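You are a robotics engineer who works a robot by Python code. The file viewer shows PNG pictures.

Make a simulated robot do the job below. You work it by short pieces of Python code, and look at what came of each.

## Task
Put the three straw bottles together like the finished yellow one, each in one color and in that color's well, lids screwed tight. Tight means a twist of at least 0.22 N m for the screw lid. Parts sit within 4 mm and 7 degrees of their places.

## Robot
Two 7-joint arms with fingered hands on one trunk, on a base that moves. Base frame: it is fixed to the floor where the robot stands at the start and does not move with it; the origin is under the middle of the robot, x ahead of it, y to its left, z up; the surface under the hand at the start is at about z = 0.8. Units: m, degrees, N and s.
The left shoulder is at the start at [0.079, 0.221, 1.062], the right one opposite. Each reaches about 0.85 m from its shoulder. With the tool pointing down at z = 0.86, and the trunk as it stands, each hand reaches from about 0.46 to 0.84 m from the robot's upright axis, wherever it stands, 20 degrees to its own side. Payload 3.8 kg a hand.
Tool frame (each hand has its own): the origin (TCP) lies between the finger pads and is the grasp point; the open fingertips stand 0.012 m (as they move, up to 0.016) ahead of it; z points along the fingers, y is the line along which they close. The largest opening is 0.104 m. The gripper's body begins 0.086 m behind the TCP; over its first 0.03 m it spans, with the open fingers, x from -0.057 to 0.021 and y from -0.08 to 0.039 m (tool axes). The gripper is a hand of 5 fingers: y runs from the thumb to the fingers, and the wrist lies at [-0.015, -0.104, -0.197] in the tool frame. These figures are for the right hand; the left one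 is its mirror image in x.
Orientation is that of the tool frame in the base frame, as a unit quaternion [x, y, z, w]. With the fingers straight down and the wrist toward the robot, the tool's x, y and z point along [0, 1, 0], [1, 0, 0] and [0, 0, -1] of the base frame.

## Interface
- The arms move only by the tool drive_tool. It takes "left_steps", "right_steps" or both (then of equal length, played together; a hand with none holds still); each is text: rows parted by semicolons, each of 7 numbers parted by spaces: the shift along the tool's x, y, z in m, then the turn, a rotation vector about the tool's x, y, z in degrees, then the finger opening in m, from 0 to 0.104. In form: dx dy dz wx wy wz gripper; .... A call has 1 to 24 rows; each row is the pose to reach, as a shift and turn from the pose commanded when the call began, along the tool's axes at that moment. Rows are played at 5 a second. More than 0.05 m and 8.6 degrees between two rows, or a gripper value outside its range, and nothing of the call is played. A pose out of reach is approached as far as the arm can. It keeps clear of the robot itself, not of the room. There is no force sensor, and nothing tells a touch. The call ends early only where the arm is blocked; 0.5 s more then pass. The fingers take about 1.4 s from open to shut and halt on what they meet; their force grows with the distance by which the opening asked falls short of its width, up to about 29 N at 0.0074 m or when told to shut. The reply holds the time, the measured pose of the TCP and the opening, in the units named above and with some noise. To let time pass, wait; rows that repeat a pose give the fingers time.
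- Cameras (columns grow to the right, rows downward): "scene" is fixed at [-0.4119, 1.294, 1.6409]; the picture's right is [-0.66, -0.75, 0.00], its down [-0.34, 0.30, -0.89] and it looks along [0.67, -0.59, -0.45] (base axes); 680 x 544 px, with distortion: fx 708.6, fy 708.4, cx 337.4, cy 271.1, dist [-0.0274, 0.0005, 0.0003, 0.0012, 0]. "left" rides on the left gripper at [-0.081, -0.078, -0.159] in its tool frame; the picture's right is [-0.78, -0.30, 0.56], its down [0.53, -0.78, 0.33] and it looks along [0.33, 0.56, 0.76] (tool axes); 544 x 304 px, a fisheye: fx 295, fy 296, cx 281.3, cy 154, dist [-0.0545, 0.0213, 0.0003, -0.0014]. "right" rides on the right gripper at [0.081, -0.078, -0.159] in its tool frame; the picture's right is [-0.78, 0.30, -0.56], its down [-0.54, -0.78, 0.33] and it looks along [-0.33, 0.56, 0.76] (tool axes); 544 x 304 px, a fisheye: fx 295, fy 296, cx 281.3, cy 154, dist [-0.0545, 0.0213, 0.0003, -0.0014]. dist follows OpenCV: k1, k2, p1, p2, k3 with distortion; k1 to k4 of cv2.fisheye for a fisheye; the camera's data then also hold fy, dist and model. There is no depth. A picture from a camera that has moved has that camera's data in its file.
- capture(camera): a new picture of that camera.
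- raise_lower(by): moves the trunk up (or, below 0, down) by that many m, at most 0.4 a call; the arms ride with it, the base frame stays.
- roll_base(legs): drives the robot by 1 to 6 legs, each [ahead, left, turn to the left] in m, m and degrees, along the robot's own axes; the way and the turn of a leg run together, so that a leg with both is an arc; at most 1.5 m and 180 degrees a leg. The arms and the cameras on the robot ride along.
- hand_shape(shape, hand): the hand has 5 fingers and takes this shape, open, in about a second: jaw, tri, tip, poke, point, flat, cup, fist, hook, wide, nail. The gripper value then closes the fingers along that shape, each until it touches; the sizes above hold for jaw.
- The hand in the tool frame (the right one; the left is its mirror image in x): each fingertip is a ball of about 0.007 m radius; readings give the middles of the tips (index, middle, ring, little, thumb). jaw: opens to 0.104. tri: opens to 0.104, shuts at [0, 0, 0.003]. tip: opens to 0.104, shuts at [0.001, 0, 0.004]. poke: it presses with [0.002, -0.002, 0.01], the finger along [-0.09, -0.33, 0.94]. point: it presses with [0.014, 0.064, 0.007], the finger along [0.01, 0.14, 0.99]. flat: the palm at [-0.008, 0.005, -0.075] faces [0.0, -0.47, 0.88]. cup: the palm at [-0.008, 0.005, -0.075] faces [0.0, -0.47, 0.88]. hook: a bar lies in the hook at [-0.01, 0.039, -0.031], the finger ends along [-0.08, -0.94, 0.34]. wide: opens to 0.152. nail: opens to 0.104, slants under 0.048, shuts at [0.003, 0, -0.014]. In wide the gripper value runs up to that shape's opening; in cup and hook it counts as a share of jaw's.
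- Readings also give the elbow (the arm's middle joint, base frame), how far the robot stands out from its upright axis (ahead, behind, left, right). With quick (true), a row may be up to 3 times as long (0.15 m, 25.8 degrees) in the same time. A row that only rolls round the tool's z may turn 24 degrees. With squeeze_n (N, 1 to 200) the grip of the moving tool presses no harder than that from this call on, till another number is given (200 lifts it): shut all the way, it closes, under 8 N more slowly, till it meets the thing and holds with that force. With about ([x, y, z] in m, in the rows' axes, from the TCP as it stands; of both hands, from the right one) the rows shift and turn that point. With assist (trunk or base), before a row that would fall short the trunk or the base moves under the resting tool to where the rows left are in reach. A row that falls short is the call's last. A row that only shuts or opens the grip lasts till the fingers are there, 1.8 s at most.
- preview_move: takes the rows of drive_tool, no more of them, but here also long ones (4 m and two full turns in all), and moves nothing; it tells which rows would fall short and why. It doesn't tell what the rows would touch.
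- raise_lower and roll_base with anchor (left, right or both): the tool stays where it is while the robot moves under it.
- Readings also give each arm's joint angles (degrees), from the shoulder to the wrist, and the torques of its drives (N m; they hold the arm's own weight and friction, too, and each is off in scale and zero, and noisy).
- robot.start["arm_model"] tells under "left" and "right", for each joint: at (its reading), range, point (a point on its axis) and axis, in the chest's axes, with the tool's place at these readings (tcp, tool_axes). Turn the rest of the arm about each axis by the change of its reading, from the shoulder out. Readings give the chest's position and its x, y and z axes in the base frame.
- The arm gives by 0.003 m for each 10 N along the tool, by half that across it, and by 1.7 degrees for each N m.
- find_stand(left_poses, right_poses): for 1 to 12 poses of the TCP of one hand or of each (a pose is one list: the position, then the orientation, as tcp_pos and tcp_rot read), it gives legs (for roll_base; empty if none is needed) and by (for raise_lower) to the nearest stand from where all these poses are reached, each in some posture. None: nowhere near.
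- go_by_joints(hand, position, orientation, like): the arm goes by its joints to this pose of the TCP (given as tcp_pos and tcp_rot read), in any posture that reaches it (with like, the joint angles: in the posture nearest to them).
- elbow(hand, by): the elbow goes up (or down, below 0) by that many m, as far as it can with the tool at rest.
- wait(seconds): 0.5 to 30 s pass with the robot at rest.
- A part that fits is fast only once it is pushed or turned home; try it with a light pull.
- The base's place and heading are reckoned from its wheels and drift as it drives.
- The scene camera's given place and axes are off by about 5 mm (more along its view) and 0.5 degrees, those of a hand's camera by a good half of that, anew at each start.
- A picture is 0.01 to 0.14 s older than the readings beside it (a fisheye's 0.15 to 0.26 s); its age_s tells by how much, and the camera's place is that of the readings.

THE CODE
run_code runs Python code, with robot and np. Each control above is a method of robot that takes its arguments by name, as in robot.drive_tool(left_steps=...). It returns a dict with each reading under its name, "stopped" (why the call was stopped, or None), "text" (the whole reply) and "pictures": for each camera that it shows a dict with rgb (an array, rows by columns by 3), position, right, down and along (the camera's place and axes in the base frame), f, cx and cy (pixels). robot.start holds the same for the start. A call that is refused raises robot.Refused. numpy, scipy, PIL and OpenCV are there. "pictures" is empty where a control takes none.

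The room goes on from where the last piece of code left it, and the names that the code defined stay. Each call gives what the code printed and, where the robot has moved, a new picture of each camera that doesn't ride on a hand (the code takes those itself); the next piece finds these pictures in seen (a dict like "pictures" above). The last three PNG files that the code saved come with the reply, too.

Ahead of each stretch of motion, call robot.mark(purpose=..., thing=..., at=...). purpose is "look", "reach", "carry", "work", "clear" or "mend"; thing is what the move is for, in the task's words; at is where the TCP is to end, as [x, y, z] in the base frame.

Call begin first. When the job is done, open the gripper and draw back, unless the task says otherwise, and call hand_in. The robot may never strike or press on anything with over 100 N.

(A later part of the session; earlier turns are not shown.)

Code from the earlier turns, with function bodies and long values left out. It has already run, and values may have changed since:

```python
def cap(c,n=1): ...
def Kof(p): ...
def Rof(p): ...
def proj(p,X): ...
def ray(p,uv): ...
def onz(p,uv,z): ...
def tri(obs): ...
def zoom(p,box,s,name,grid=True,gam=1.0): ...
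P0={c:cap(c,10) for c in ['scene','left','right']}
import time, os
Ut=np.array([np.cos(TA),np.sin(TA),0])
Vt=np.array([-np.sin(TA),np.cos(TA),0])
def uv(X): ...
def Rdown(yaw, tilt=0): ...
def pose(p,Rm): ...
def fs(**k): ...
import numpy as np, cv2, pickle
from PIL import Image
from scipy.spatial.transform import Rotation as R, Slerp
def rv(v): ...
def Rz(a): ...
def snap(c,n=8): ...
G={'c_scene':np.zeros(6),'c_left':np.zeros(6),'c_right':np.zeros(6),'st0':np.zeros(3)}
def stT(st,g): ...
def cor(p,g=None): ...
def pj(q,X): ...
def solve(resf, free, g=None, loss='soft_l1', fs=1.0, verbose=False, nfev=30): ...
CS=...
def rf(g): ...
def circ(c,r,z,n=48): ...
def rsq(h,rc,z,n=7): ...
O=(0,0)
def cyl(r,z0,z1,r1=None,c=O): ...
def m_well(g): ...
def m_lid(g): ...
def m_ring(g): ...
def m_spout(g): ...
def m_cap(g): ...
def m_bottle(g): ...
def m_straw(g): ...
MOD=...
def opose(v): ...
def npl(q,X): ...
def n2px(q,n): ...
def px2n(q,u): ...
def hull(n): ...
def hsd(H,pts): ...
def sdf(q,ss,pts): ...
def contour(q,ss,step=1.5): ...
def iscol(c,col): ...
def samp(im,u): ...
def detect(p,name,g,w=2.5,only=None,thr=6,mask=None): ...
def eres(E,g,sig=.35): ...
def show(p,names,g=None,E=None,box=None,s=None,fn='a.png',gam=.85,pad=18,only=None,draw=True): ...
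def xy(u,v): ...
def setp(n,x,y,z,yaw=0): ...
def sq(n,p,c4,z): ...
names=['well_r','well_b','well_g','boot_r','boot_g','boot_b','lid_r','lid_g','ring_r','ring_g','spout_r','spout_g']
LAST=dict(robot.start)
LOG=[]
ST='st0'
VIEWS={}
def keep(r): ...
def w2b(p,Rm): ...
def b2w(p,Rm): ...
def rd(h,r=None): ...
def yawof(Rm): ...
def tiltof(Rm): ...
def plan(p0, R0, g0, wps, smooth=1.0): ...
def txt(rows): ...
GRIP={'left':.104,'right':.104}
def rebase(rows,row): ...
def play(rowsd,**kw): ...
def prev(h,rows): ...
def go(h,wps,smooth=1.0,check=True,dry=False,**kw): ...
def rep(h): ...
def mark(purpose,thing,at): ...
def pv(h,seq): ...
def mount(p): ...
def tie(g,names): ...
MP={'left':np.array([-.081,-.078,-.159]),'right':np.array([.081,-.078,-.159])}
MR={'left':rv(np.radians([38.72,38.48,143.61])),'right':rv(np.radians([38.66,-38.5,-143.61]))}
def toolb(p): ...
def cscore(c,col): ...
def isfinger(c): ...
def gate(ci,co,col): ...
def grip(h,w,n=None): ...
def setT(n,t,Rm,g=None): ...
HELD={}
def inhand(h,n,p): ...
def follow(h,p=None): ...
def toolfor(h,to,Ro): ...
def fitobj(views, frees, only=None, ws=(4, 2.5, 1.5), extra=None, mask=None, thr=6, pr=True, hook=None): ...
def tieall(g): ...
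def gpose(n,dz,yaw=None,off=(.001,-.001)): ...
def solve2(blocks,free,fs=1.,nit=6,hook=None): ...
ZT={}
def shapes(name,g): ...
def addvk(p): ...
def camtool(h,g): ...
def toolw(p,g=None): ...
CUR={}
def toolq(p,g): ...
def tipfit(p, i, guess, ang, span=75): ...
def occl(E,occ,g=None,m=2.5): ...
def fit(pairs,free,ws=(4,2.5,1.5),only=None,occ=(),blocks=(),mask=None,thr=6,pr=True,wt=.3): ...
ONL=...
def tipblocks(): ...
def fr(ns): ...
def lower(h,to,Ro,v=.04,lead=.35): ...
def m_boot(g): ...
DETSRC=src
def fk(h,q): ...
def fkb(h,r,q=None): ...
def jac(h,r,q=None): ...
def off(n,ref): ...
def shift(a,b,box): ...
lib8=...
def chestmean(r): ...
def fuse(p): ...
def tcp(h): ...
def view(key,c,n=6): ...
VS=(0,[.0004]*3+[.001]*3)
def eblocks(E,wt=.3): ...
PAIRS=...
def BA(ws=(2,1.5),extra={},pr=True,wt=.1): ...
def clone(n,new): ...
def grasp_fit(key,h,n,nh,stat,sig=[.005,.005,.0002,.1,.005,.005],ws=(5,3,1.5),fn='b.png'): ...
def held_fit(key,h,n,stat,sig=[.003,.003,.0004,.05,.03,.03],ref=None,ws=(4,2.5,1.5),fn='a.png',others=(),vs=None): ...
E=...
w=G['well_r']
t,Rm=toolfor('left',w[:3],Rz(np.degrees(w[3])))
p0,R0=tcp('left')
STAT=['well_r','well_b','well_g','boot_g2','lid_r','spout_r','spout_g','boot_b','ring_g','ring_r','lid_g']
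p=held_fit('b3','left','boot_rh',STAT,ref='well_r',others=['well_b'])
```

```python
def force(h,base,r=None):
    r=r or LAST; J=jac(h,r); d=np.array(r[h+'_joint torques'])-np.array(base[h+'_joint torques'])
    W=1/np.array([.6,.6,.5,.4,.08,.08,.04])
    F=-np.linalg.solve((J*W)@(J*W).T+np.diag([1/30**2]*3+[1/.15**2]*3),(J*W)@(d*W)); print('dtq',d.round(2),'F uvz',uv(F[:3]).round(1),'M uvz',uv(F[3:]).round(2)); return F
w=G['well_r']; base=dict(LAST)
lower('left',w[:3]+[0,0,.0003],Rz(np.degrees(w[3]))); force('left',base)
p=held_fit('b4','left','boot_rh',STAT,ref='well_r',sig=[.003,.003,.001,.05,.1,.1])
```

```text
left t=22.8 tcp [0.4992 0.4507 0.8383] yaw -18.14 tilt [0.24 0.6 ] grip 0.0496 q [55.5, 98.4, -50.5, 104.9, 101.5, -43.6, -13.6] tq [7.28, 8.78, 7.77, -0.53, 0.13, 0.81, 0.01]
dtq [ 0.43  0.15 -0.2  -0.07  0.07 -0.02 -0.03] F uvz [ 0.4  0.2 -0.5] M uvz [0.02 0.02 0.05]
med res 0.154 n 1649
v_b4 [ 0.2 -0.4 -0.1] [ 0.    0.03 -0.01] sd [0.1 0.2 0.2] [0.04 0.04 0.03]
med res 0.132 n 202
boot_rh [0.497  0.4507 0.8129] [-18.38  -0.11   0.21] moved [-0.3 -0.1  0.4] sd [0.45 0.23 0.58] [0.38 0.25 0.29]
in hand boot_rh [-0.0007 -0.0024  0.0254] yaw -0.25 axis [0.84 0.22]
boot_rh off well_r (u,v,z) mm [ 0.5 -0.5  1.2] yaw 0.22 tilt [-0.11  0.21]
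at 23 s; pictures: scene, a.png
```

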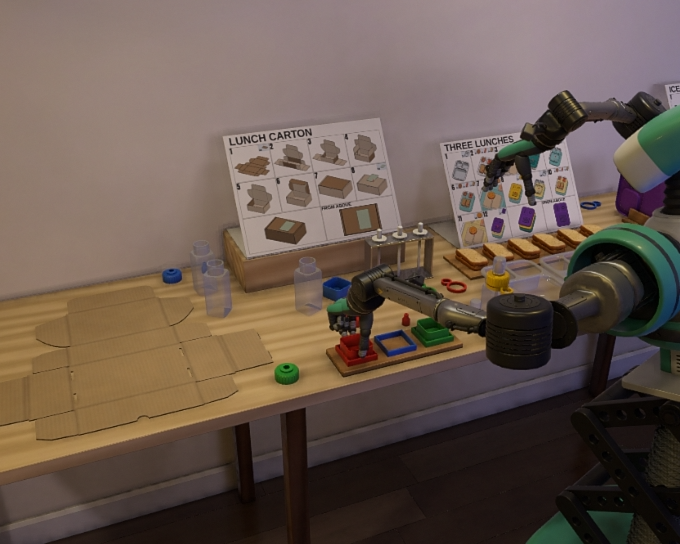

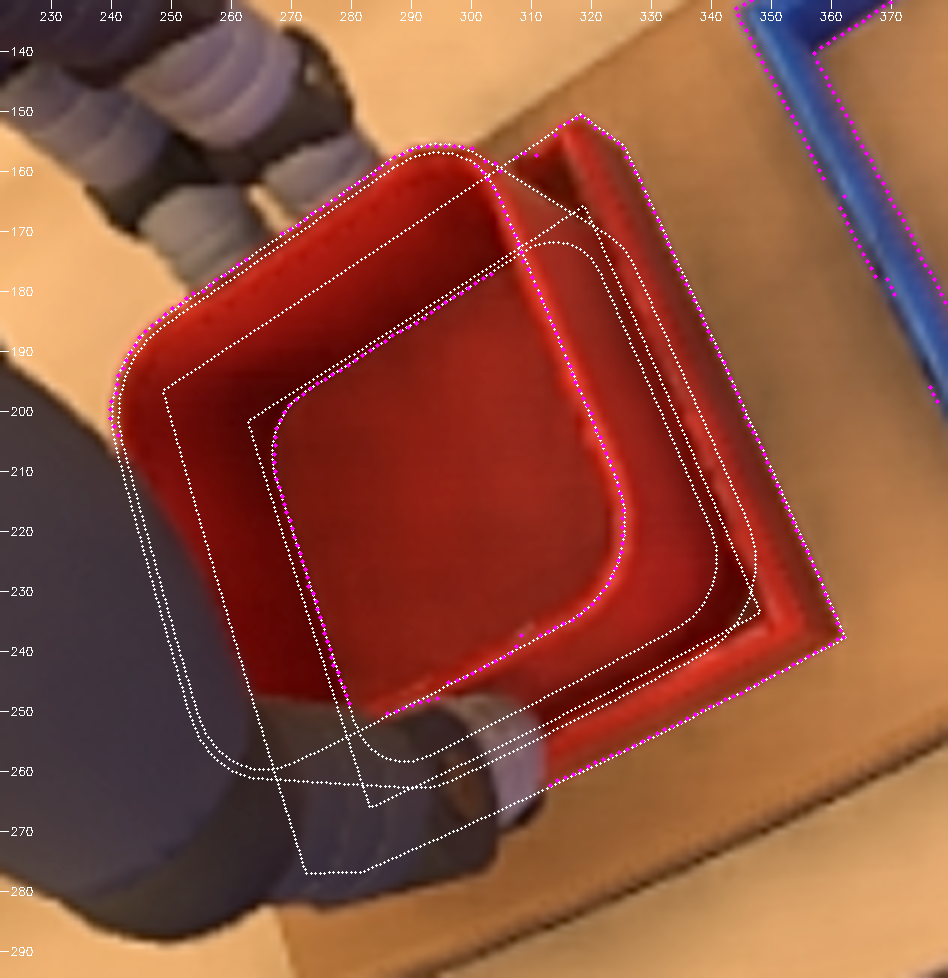

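```python
def m_bottle(g):
    w,rc,h,rn,hn,rm=g['d_bottle']
    return [('out',[np.vstack([rsq(w,rc,0),rsq(w,rc,h)])],0),('mouth',[circ(O,rm,hn)],0),('neck',[cyl(rn,h,hn)],0)]
MOD['bottle']=m_bottle; RIDGE={'rim','mouth'}
G['d_bottle']=np.array([.025,.008,.104,.018,.127,.0168])
b=tri([(cor(VIEWS['0scene']),np.array((307,260))),(cor(VIEWS['0left']),np.array((252.3,28.5))),(cor(VIEWS['a1']),np.array((234,57.5)))]); print(b)
setp('bottle_1',b[0][0],b[0][1],.8005,10); ZT['bottle_1']='zt'
ims=[show(VIEWS[k],['bottle_1'],fn=None,s=s,pad=10) for k,s in [('a1',6),('0scene',10),('0left',10),('a2',5)]]
def tile(ims,fn):
    H=max(i.shape[0] for i in ims); Image.fromarray(np.hstack([np.pad(i,((0,H-i.shape[0]),(0,4),(0,0))) for i in ims])).save(fn)
tile(ims[:2],'a.png'); tile(ims[2:],'b.png')
```

```text
(array([0.7241, 0.3938, 0.9288]), [array([0.2, 0.4]), array([-0.1, -0.2]), array([-0.8, -0.4])])
at 23 s; pictures: a.png, b.png
```

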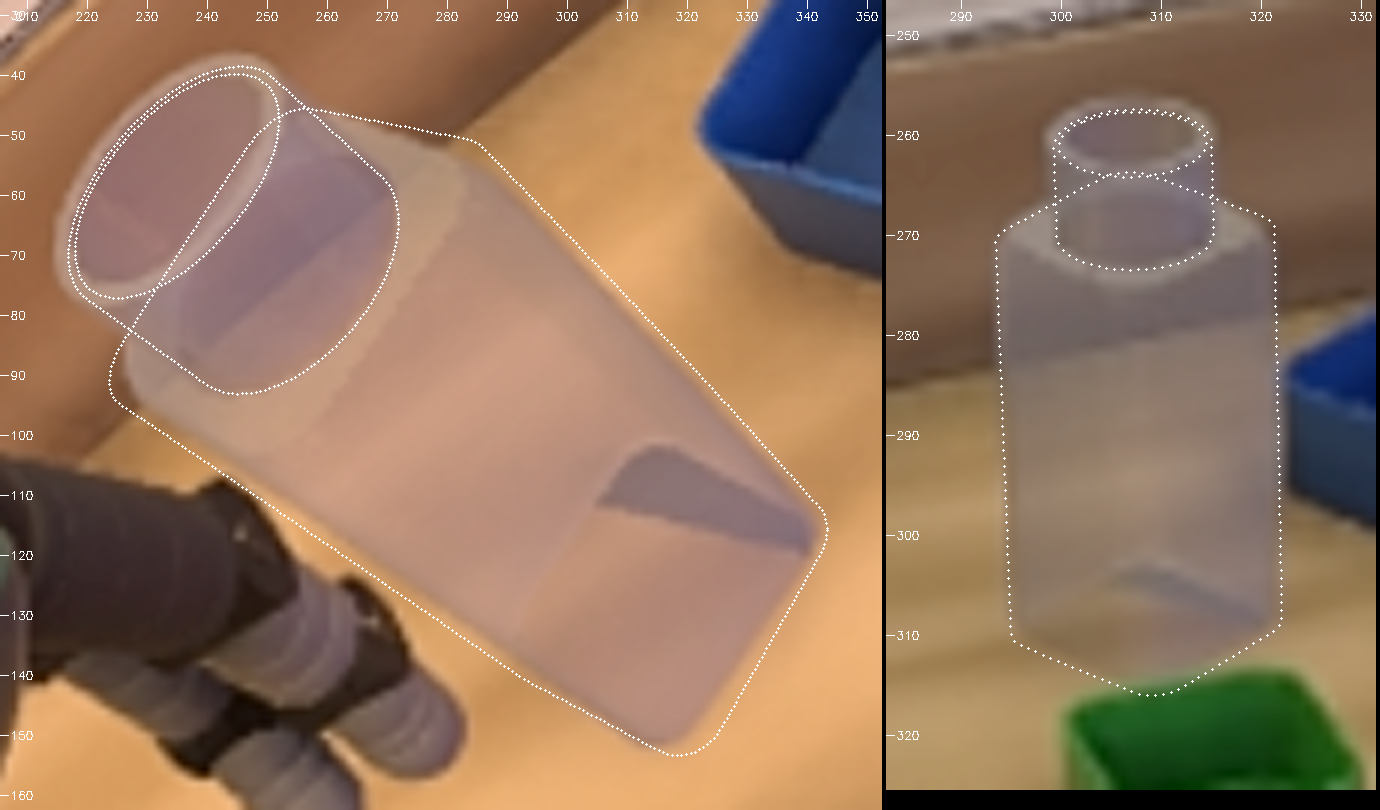

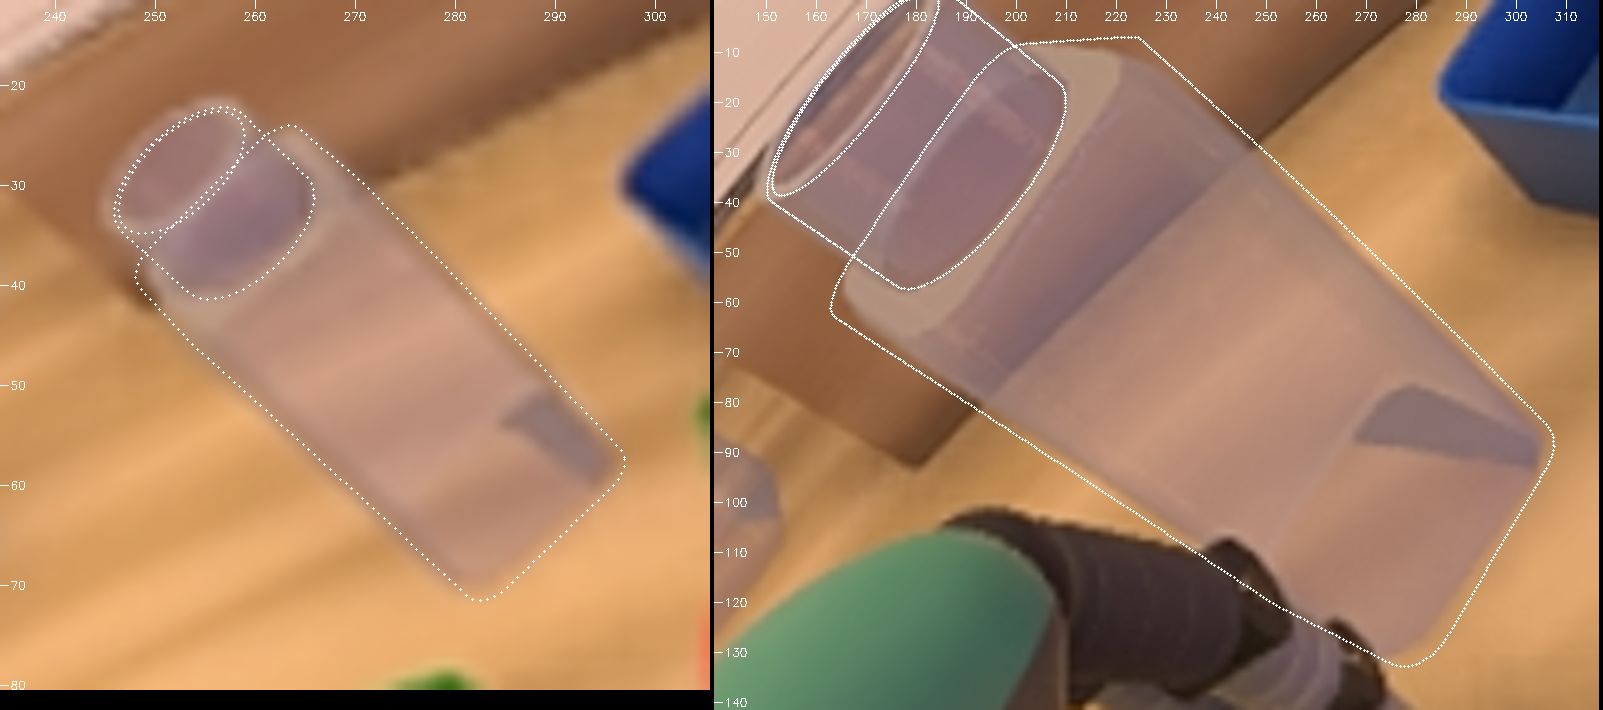

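```python
lib9=r'''
def handmask(p):
    h=p['cam']; m=np.zeros((304,544),np.uint8); mir=(lambda a:np.array(a,float)) if h=='left' else (lambda a:np.array(a,float)*[-1,1]+[565,-3])
    tips=pj(toolq(p,G),np.array(p['rd'][h+'_fingertips']))
    cv2.fillPoly(m,[mir([(0,212),(30,198),(70,205),(130,138),(160,112),(192,100),(212,105),(212,168),(222,176),(224,190),(244,208),(264,240),(268,270),(250,291),(180,258),(160,304),(0,304)]).round().astype(np.int32)],1)
    a=np.linspace(0,6.283,16); C=np.c_[np.cos(a),np.sin(a)]
    def hl(*ps): cv2.fillConvexPoly(m,cv2.convexHull(np.vstack(ps).round().astype(np.int32)),1)
    k=tips[0]-mir([(274,149)])[0]; k[0]*=1 if h=='left' else -1
    hl(mir([(195,100),(246+k[0]*.6,106+k[1]*.5),(268+k[0]*.9,123+k[1]*.8),(205,140)]),tips[0]+9.5*C)
    hl(mir([(205,135),(233+k[0]*.7,156+k[1]*.7),(240,125)]),tips[1]+9.5*C)
    hl(mir([(258,238),(250,290)]),tips[4]+12.5*C,tips[4]+mir([(255,14)])[0]-mir([(281,0)])[0]+8*C)
    p['hm']=cv2.dilate(m,np.ones((3,3),np.uint8))>0
_view=view
def view(key,c,n=6):
    p=_view(key,c,n)
    if c!='scene': handmask(p)
    return p
'''
exec(lib9)
for k,p in VIEWS.items():
    if p['cam']!='scene': handmask(p)
DETSRC=DETSRC.replace("        if mask is not None:","""        if name.startswith('bottle') and sn in('out','neck'):
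            ok&=sdf(q,shapes(name,g)['neck' if sn=='out' else 'out'][0],n)*sc>2
        if mask is not None:""")
exec(DETSRC)
ONL['bottle']=['out','mouth','neck']
G['d_bottle']=np.array([.0242,.009,.104,.0185,.129,.0172])
E=fit([(VIEWS[k],['bottle_1']) for k in ['a1','a2','0scene','0left']],{'d_bottle':(None,.002),**fr(['bottle_1'])},ws=(3,2,1.5),wt=.1,thr=4)
ims=[show(VIEWS[k],['bottle_1'],E=E,fn=None,s=s,pad=10) for k,s in [('a1',6),('a2',5)]]; tile(ims,'a.png')
ims=[]
for k in ['a1','b4','0right']:
    im=VIEWS[k]['rgb'].copy(); im[VIEWS[k]['hm']]=im[VIEWS[k]['hm']]//2+[0,0,120]; ims.append(im)
tile(ims,'b.png')
```

```text
med res 0.209 n 877
d_bottle [0.0249 0.0084 0.1016 0.0191 0.1277 0.0174] [0.0002 0.0007 0.0005 0.0001 0.0001 0.0001]
bottle_1 [0.726  0.3938 0.8005] [6.02 0.   0.  ] moved [ 1.9 -0.1  0. ] sd [0.25 0.07 0.  ] [0.53 0.   0.  ]
at 23 s; pictures: a.png, b.png
```

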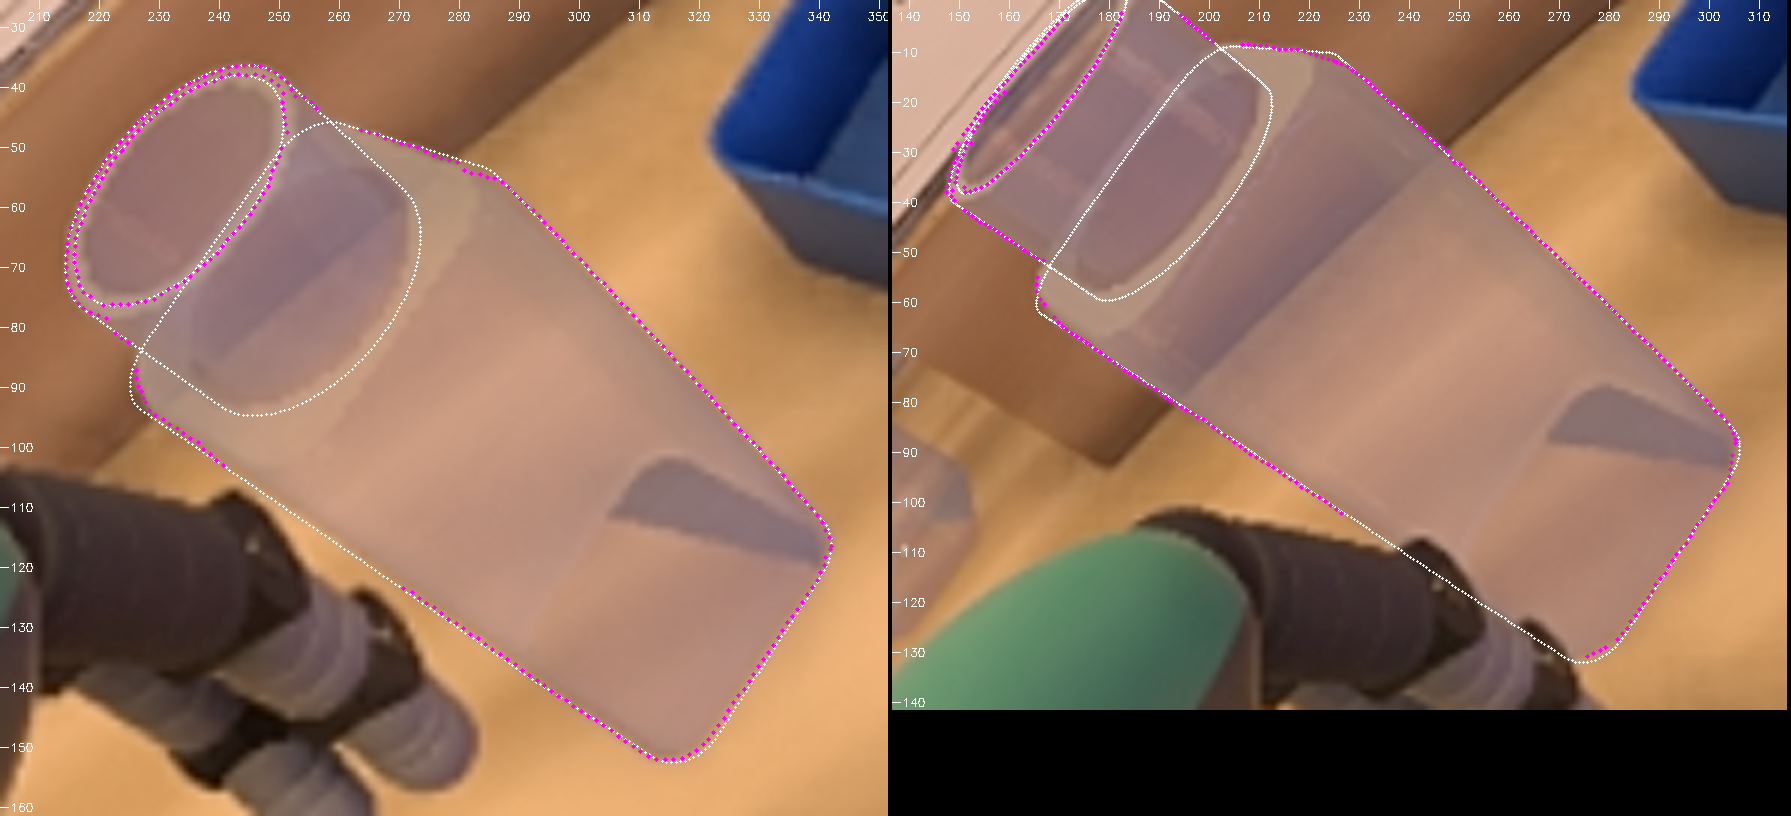

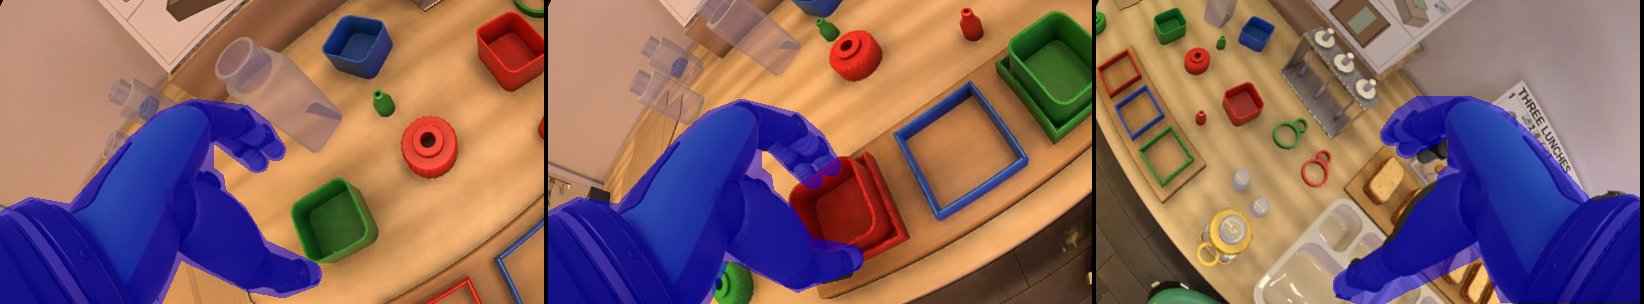

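```python
def release(h,thing,w,nxt=()):
    p0,R0=tcp(h); mark('clear',thing,p0+[0,0,.03])
    return [(p0+[0,0,.0005],None,w,.0012)]
def unhand(h,thing,w):
    p0,R0=tcp(h); mark('clear',thing,p0); play({h:np.array([[0,0,0,0,0,0,w]])})
unhand('left','red boot',.076)
p=view('b5','left'); G['boot_r2']=G['boot_rh'].copy(); G['boot_r2'][4:]=0; ZT['boot_r2']='zb'
STAT=['well_r','well_b','well_g','boot_g2','lid_r','spout_r','spout_g','ring_g','ring_r','lid_g']
E=fit([(p,STAT+['boot_r2'])],{p['vk']:VS,**fr(['boot_r2'])},wt=.1); off('boot_r2','well_r'); PAIRS.append((p,STAT+['boot_r2','boot_b','bottle_1']))
t,Rm=gpose('boot_b',.0265,off=(.0015,-.003)); p0,R0=tcp('left')
mark('reach','blue boot',t)
go('left',[(p0+[0,0,.06],None,None,.18),(t+[-.07,0,.135],Rm,.078,.22),(t+[-.002,0,.12],Rm,None,.15),(t+[0,0,.02],Rm,None,.14),(t,Rm,None,.07)])
p=view('c1','left')
grip('left',0,15)
p=grasp_fit('c2','left','boot_b','boot_bh',['ring_g','ring_r','spout_r'])
im=show(VIEWS['c1'],['boot_b','ring_g','ring_r','spout_g','spout_r'],box=(0,0,544,304),s=3,fn='a.png'); print(LAST['left_elbow'])
```

```text
med res 0.163 n 1764
v_b5 [ 0.1 -0.5 -0.4] [ 0.03  0.04 -0.02] sd [0.1 0.1 0.1] [0.04 0.04 0.03]
boot_r2 [0.4974 0.4509 0.8117] [-18.58   0.     0.  ] moved [ 0.4  0.2 -1.2] sd [0.13 0.11 0.  ] [0.41 0.   0.  ]
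boot_r2 off well_r (u,v,z) mm [ 0.9 -0.2  0. ] yaw 0.01 tilt [0. 0.]
left t=28.5 tcp [0.736  0.296  0.8275] yaw 8.48 tilt [ 0.29 -0.24] grip 0.0763 q [79.4, 36.1, -51.4, 64.2, 44.5, -67.8, 28.8] tq [17.97, 2.28, 5.85, 3.49, -0.34, 0.65, 0.0]
left t=30.2 tcp [0.7359 0.2961 0.8274] yaw 8.48 tilt [ 0.23 -0.2 ] grip 0.0511 q [79.4, 36.1, -51.4, 64.2, 44.5, -67.8, 28.8] tq [18.01, 1.63, 5.93, 3.4, -0.31, 0.75, 0.0]
[[-0.0092, 0.0327, 0.0045], [0.0079, 0.0331, 0.0038], [0.0249, -0.0068, -0.0616], [0.0361, -0.0067, -0.0662], [0.0, -0.0357, 0.0031]]
Traceback (most recent call last):
  File "code31", line 16, in <module>
    p=grasp_fit('c2','left','boot_b','boot_bh',['ring_g','ring_r','spout_r'])
  File "code26", line 5, in grasp_fit
    E=fit([(p,stat)],{p['vk']:VS},occ=[nh],ws=(2.5,1.5),wt=.05) if stat else []
      ~~~^^^^^^^^^^^^^^^^^^^^^^^^^^^^^^^^^^^^^^^^^^^^^^^^^^^^^^
ValueError: need at least one array to concatenate
at 30 s; pictures: scene
```

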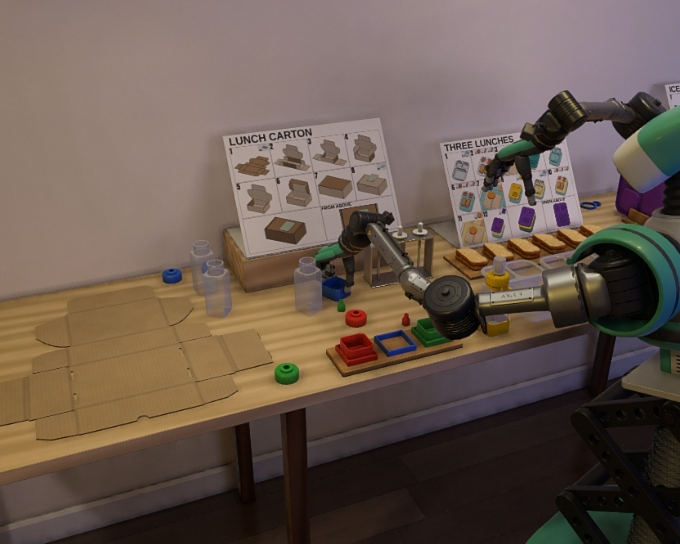

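```python
p=grasp_fit('c2','left','boot_b','boot_bh',[]); print(LAST['left_elbow'])
zoom(VIEWS['c1'],(0,0,544,304),3,'c.png')
w=G['well_b']; t,Rm=toolfor('left',w[:3],Rz(np.degrees(w[3]))); p0,R0=tcp('left')
mark('carry','blue boot',t)
go('left',[(p0+[0,0,.05],None,None,.14),(p0+[-.08,-.003,.075],Rdown(2),None,.2),(t+[0.01,-0.003,.06],Rm,None,.2),(t+[0,0,.02],Rm,None,.1)])
STAT=['well_r','well_b','well_g','boot_g2','boot_r2','lid_r','spout_r','spout_g','ring_g','ring_r']
p=held_fit('c3','left','boot_bh',STAT,ref='well_b',others=['well_g'])
```

```text
med res 0.109 n 214
boot_bh [0.7356 0.2986 0.8005] [ 8.71  0.03 -0.14] moved [2.  1.1 0. ] sd [0.14 0.13 0.19] [0.37 0.19 0.21]
in hand boot_bh [ 0.0026 -0.0001  0.0269] yaw 0.23 axis [-0.24  0.06]
[0.3151, 0.3748, 0.9732]
left t=33.3 tcp [0.4674 0.363  0.8585] yaw -18.86 tilt [-0.04 -0.39] grip 0.051 q [54.9, 103.4, -47.3, 122.7, 92.4, -42.9, 5.7] tq [6.01, 6.81, 7.45, -0.81, -0.1, 0.75, 0.05]
med res 0.165 n 863
v_c3 [-0.3 -0.8  0.1] [-0.02 -0.05  0.03] sd [0.2 0.2 0.2] [0.04 0.05 0.04]
med res 0.120 n 158
boot_bh [0.4677 0.3644 0.8316] [-18.42   0.32  -0.51] moved [-0.1  0.2  0.1] sd [0.29 0.19 0.37] [0.43 0.3  0.26]
in hand boot_bh [ 0.0027 -0.0002  0.0268] yaw 0.44 axis [-0.9 -0.3]
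boot_bh off well_b (u,v,z) mm [ 0.4 -1.7 19.9] yaw 0.28 tilt [ 0.32 -0.51]
at 33 s; pictures: scene, b.png, c.png, a.png
```

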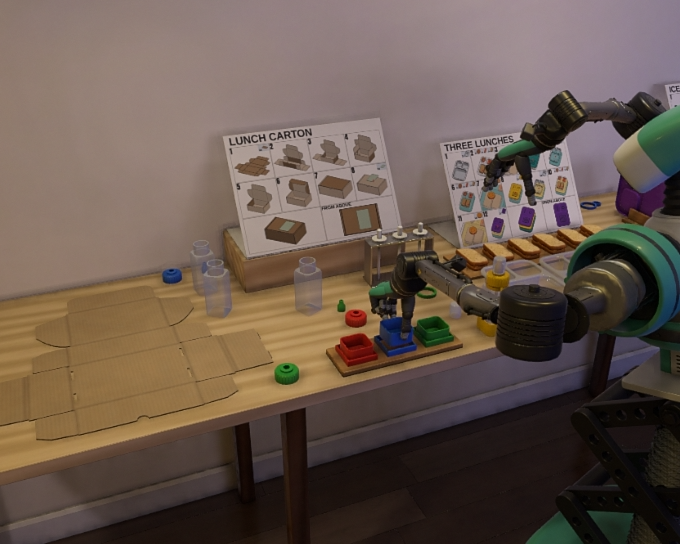

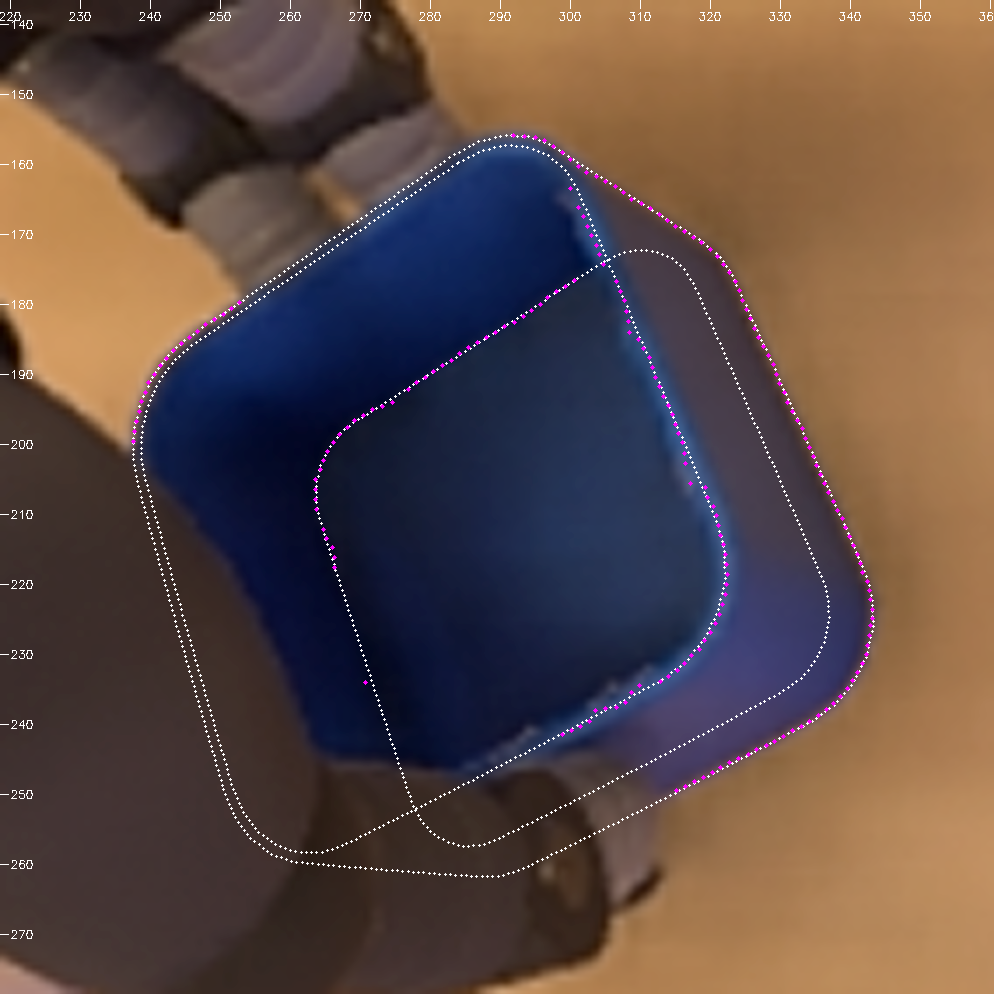

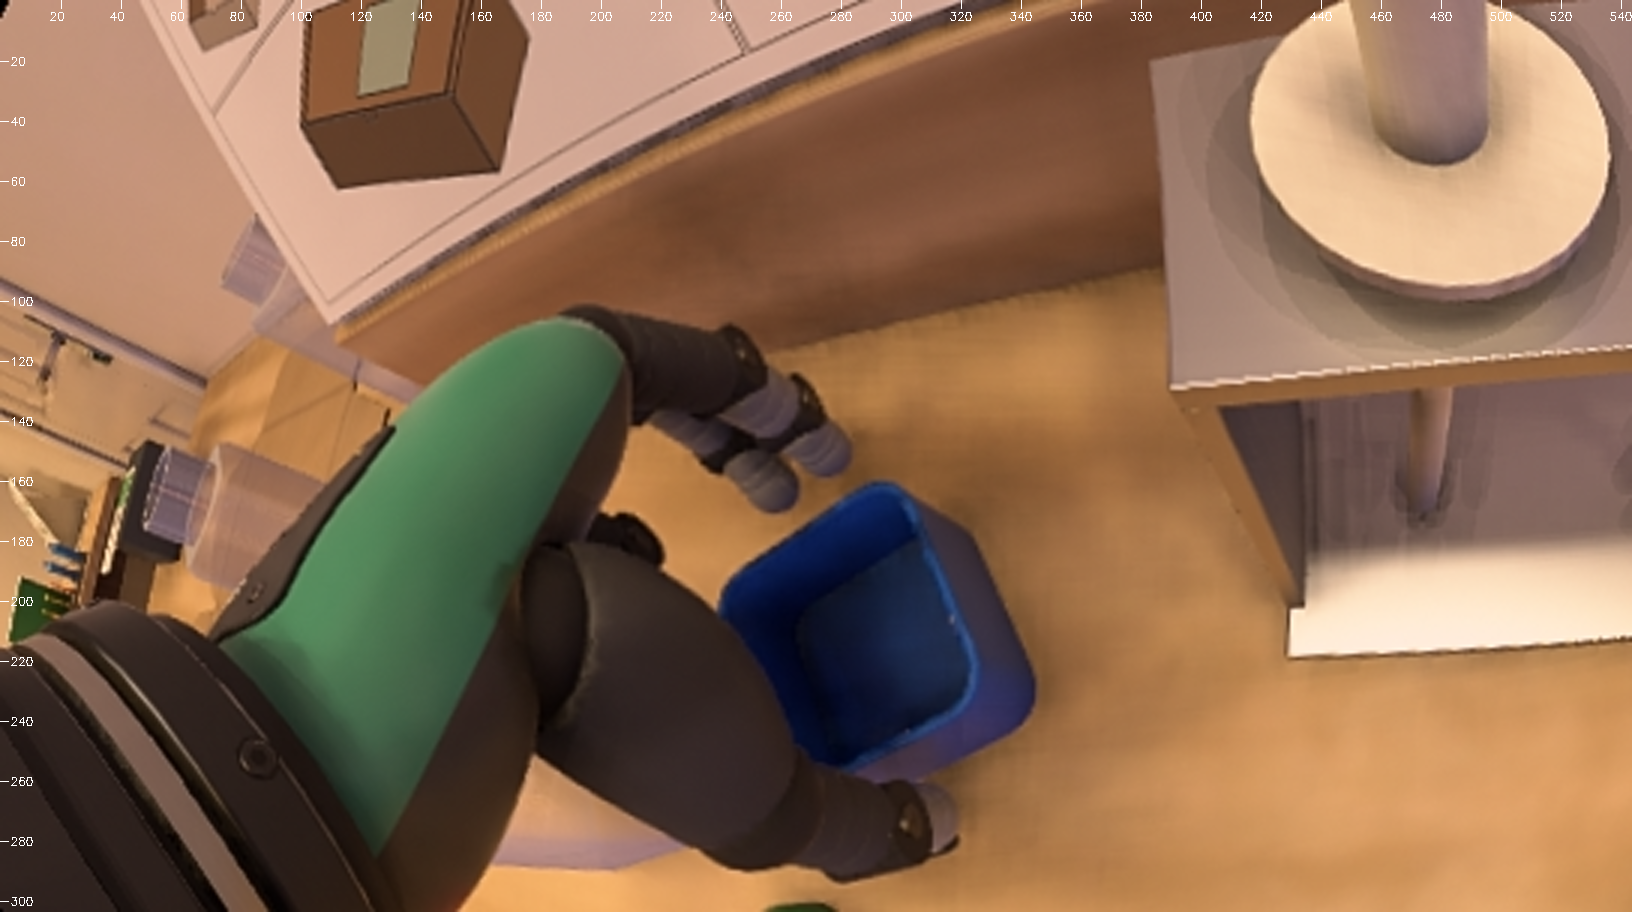

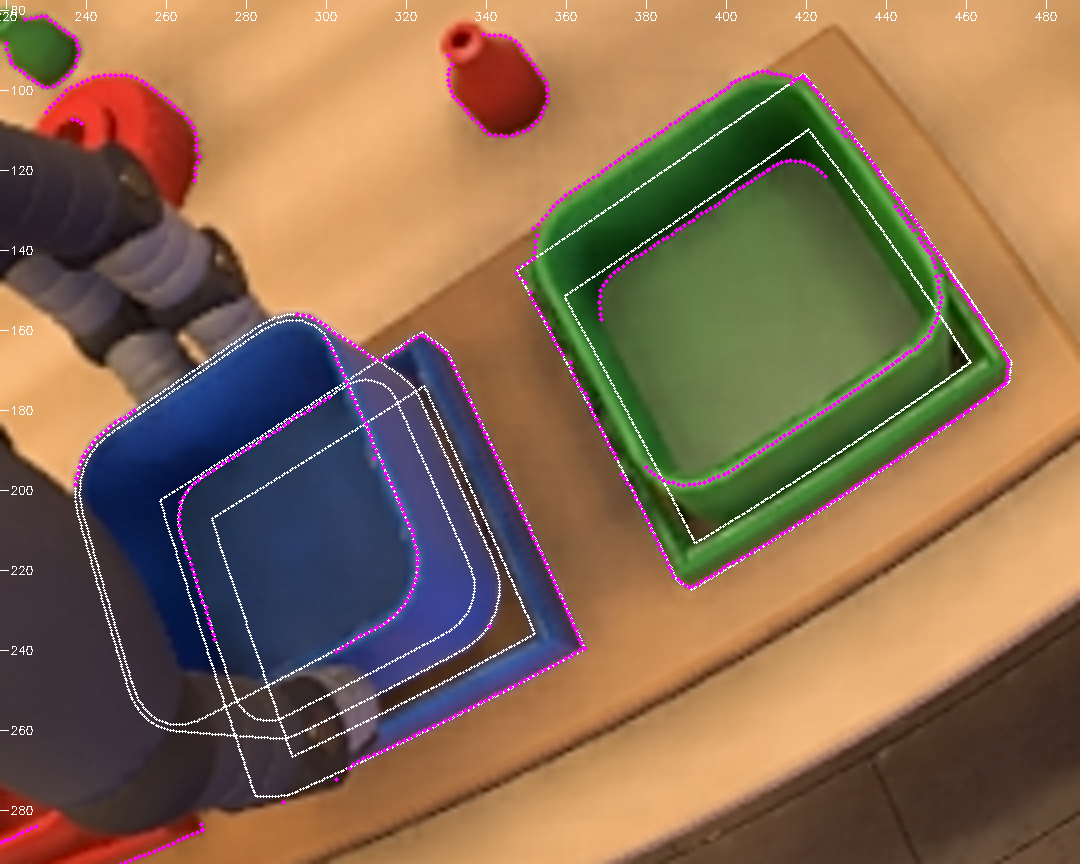

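```python
def lower(h,to,Ro,v=.04,first=.004,t1=.45,**kw):
    t,Rm=toolfor(h,to,Ro); p0,R0=tcp(h); mid=t.copy(); mid[2]=max(p0[2]-first,t[2])
    return go(h,[(mid,Rm,None,max(np.linalg.norm(mid-p0)/t1,1e-3)),(t,Rm,None,v)],**kw)
w=G['well_b']; base=dict(LAST)
lower('left',w[:3]+[0,0,.0003],Rz(np.degrees(w[3]))); force('left',base)
p=held_fit('c4','left','boot_bh',STAT,ref='well_b',sig=[.003,.003,.001,.05,.1,.1])
```

```text
left t=34.9 tcp [0.467  0.3633 0.8426] yaw -19.56 tilt [-0.53 -0.42] grip 0.0512 q [53.6, 102.4, -48.5, 121.8, 91.6, -41.5, 4.6] tq [3.41, 7.75, 4.96, -2.32, -0.75, 0.01, -0.11]
dtq [-2.6   0.94 -2.49 -1.51 -0.65 -0.74 -0.16] F uvz [ 0.1 -3.6  6.5] M uvz [ 0.03  0.02 -0.02]
med res 0.220 n 881
v_c4 [-0.2 -0.5  0.5] [-0.   -0.    0.04] sd [0.2 0.2 0.2] [0.05 0.05 0.04]
med res 0.137 n 163
boot_bh [0.4682 0.3681 0.8172] [-18.57   9.5   -3.65] moved [1.  2.8 1.1] sd [0.53 0.29 0.71] [0.4  0.38 0.35]
in hand boot_bh [ 0.0057 -0.0003  0.0257] yaw 0.91 axis [-10.71  -0.6 ]
boot_bh off well_b (u,v,z) mm [-0.2  2.   5.5] yaw 0.12 tilt [ 9.5  -3.65]
at 35 s; pictures: scene, a.png
```

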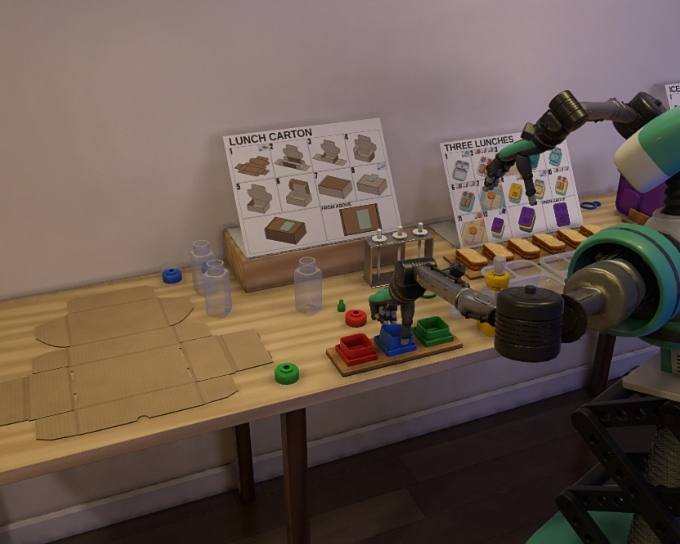

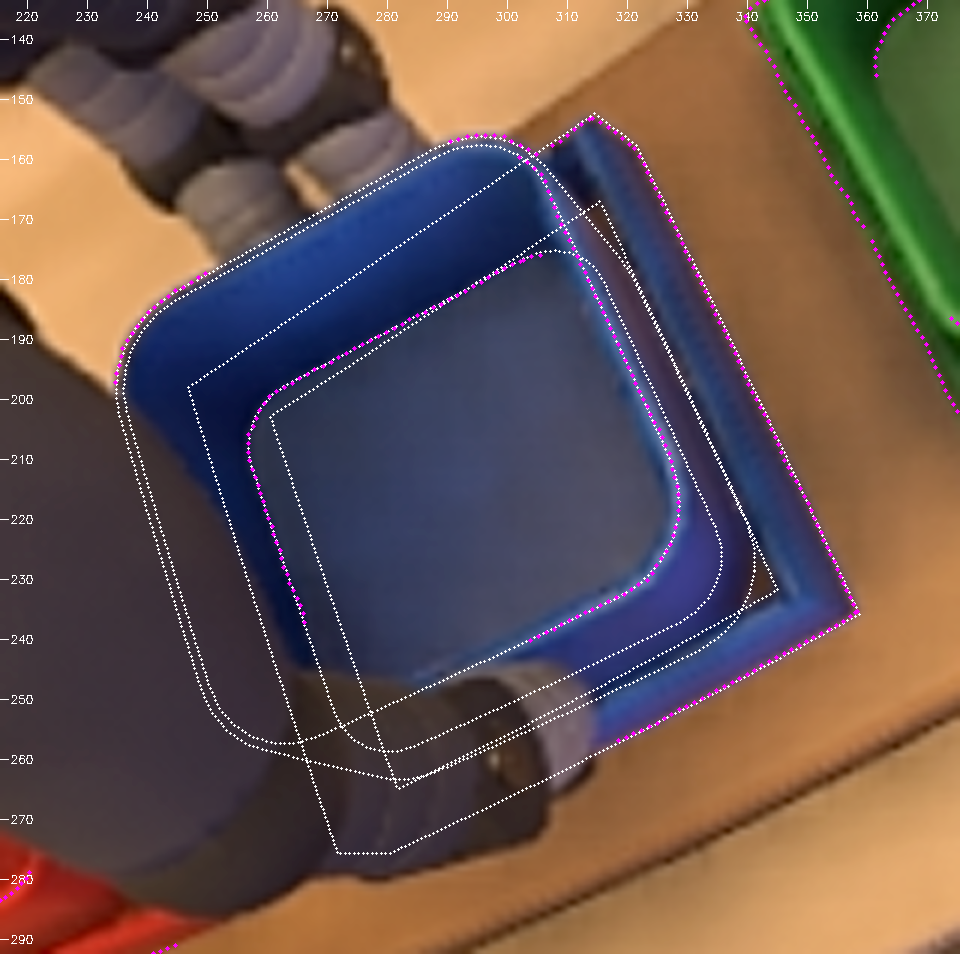

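```python
lib10=r'''
CMD={}
def go(h,wps,smooth=1.0,check=True,dry=False,cmd=False,**kw):
    st=CMD[h] if cmd else tcp(h)
    rows=plan(*st,GRIP[h],wps,smooth)
    if check or dry:
        ok,t=prev(h,rows)
        if not ok or dry:
            print(len(rows),'rows:',t)
            if dry: return ok
            raise RuntimeError('out of reach')
    r=play({h:rows},**kw); CMD[h]=(st[0]+st[1]@rows[-1,:3],st[1]@rv(np.radians(rows[-1,3:6]))); rep(h)
    p,Rm=tcp(h); print('   actual-aim uvz mm',(uv(p-CMD[h][0])*1e3).round(1),'deg',uv(np.degrees(R.from_matrix(Rm@CMD[h][1].T).as_rotvec())).round(2)); return r
'''
exec(lib10)
w=G['well_b']; Rw=Rz(np.degrees(w[3]))
hb=HELD['left']; pc3=VIEWS['c3']; HELD['left']=('boot_bh',np.array([.0027,-.0002,.0268]),toolw(pc3)[1].T@opose(np.array([0,0,0,np.radians(-18.42),np.radians(.32),np.radians(-.51)]))[0])
CMD['left']=toolfor('left',w[:3]+[0,0,.0003],Rw); HELD['left']=hb; print(CMD['left'][0],tcp('left')[0])
mark('mend','blue boot',w[:3]+[0,0,.026])
t1,R1=toolfor('left',w[:3]+[0,0,.0085]+.0006*Vt,rv(Ut*np.radians(7))@Rw)
t2,R2=toolfor('left',w[:3]+[0,0,.0075]-.0005*Vt,rv(Ut*np.radians(2))@Rw)
t3,R3=toolfor('left',w[:3]+[0,0,.0015]-.0005*Vt,rv(Ut*np.radians(2))@Rw)
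go('left',[(t1,R1,None,.02,10),(t2,R2,None,.02,10),(t3,R3,None,.015)],cmd=True); force('left',base)
p=held_fit('c5','left','boot_bh',STAT,ref='well_b',sig=[.003,.003,.001,.05,.1,.1])
```

```text
[0.4674 0.3639 0.8388] [0.4668 0.3628 0.843 ]
left t=36.9 tcp [0.4678 0.3646 0.8401] yaw -19.74 tilt [-3.78 -7.57] grip 0.0507 q [54.6, 100.9, -50.1, 116.3, 104.9, -42.7, -4.6] tq [5.89, 7.57, 7.06, -0.71, 0.14, 0.61, -0.06]
   actual-aim uvz mm [-0.1  0.7  0.6] deg [ 0.35  0.36 -0.02]
dtq [-0.12  0.76 -0.39  0.1   0.24 -0.14 -0.11] F uvz [ 1.7  0.6 -1.2] M uvz [0.05 0.1  0.14]
med res 0.247 n 860
v_c5 [-0.5 -0.1 -0.2] [ 0.02 -0.01 -0.01] sd [0.2 0.2 0.2] [0.05 0.05 0.04]
med res 0.094 n 155
boot_bh [0.4666 0.3654 0.8138] [-18.74  -1.89   1.34] moved [-0.5 -1.1  0.2] sd [0.48 0.21 0.74] [0.41 0.36 0.32]
in hand boot_bh [ 0.0045 -0.0003  0.0257] yaw 0.92 axis [-6.18 -0.41]
boot_bh off well_b (u,v,z) mm [-0.9 -1.1  2.1] yaw -0.05 tilt [-1.89  1.34]
at 37 s; pictures: scene, a.png
```

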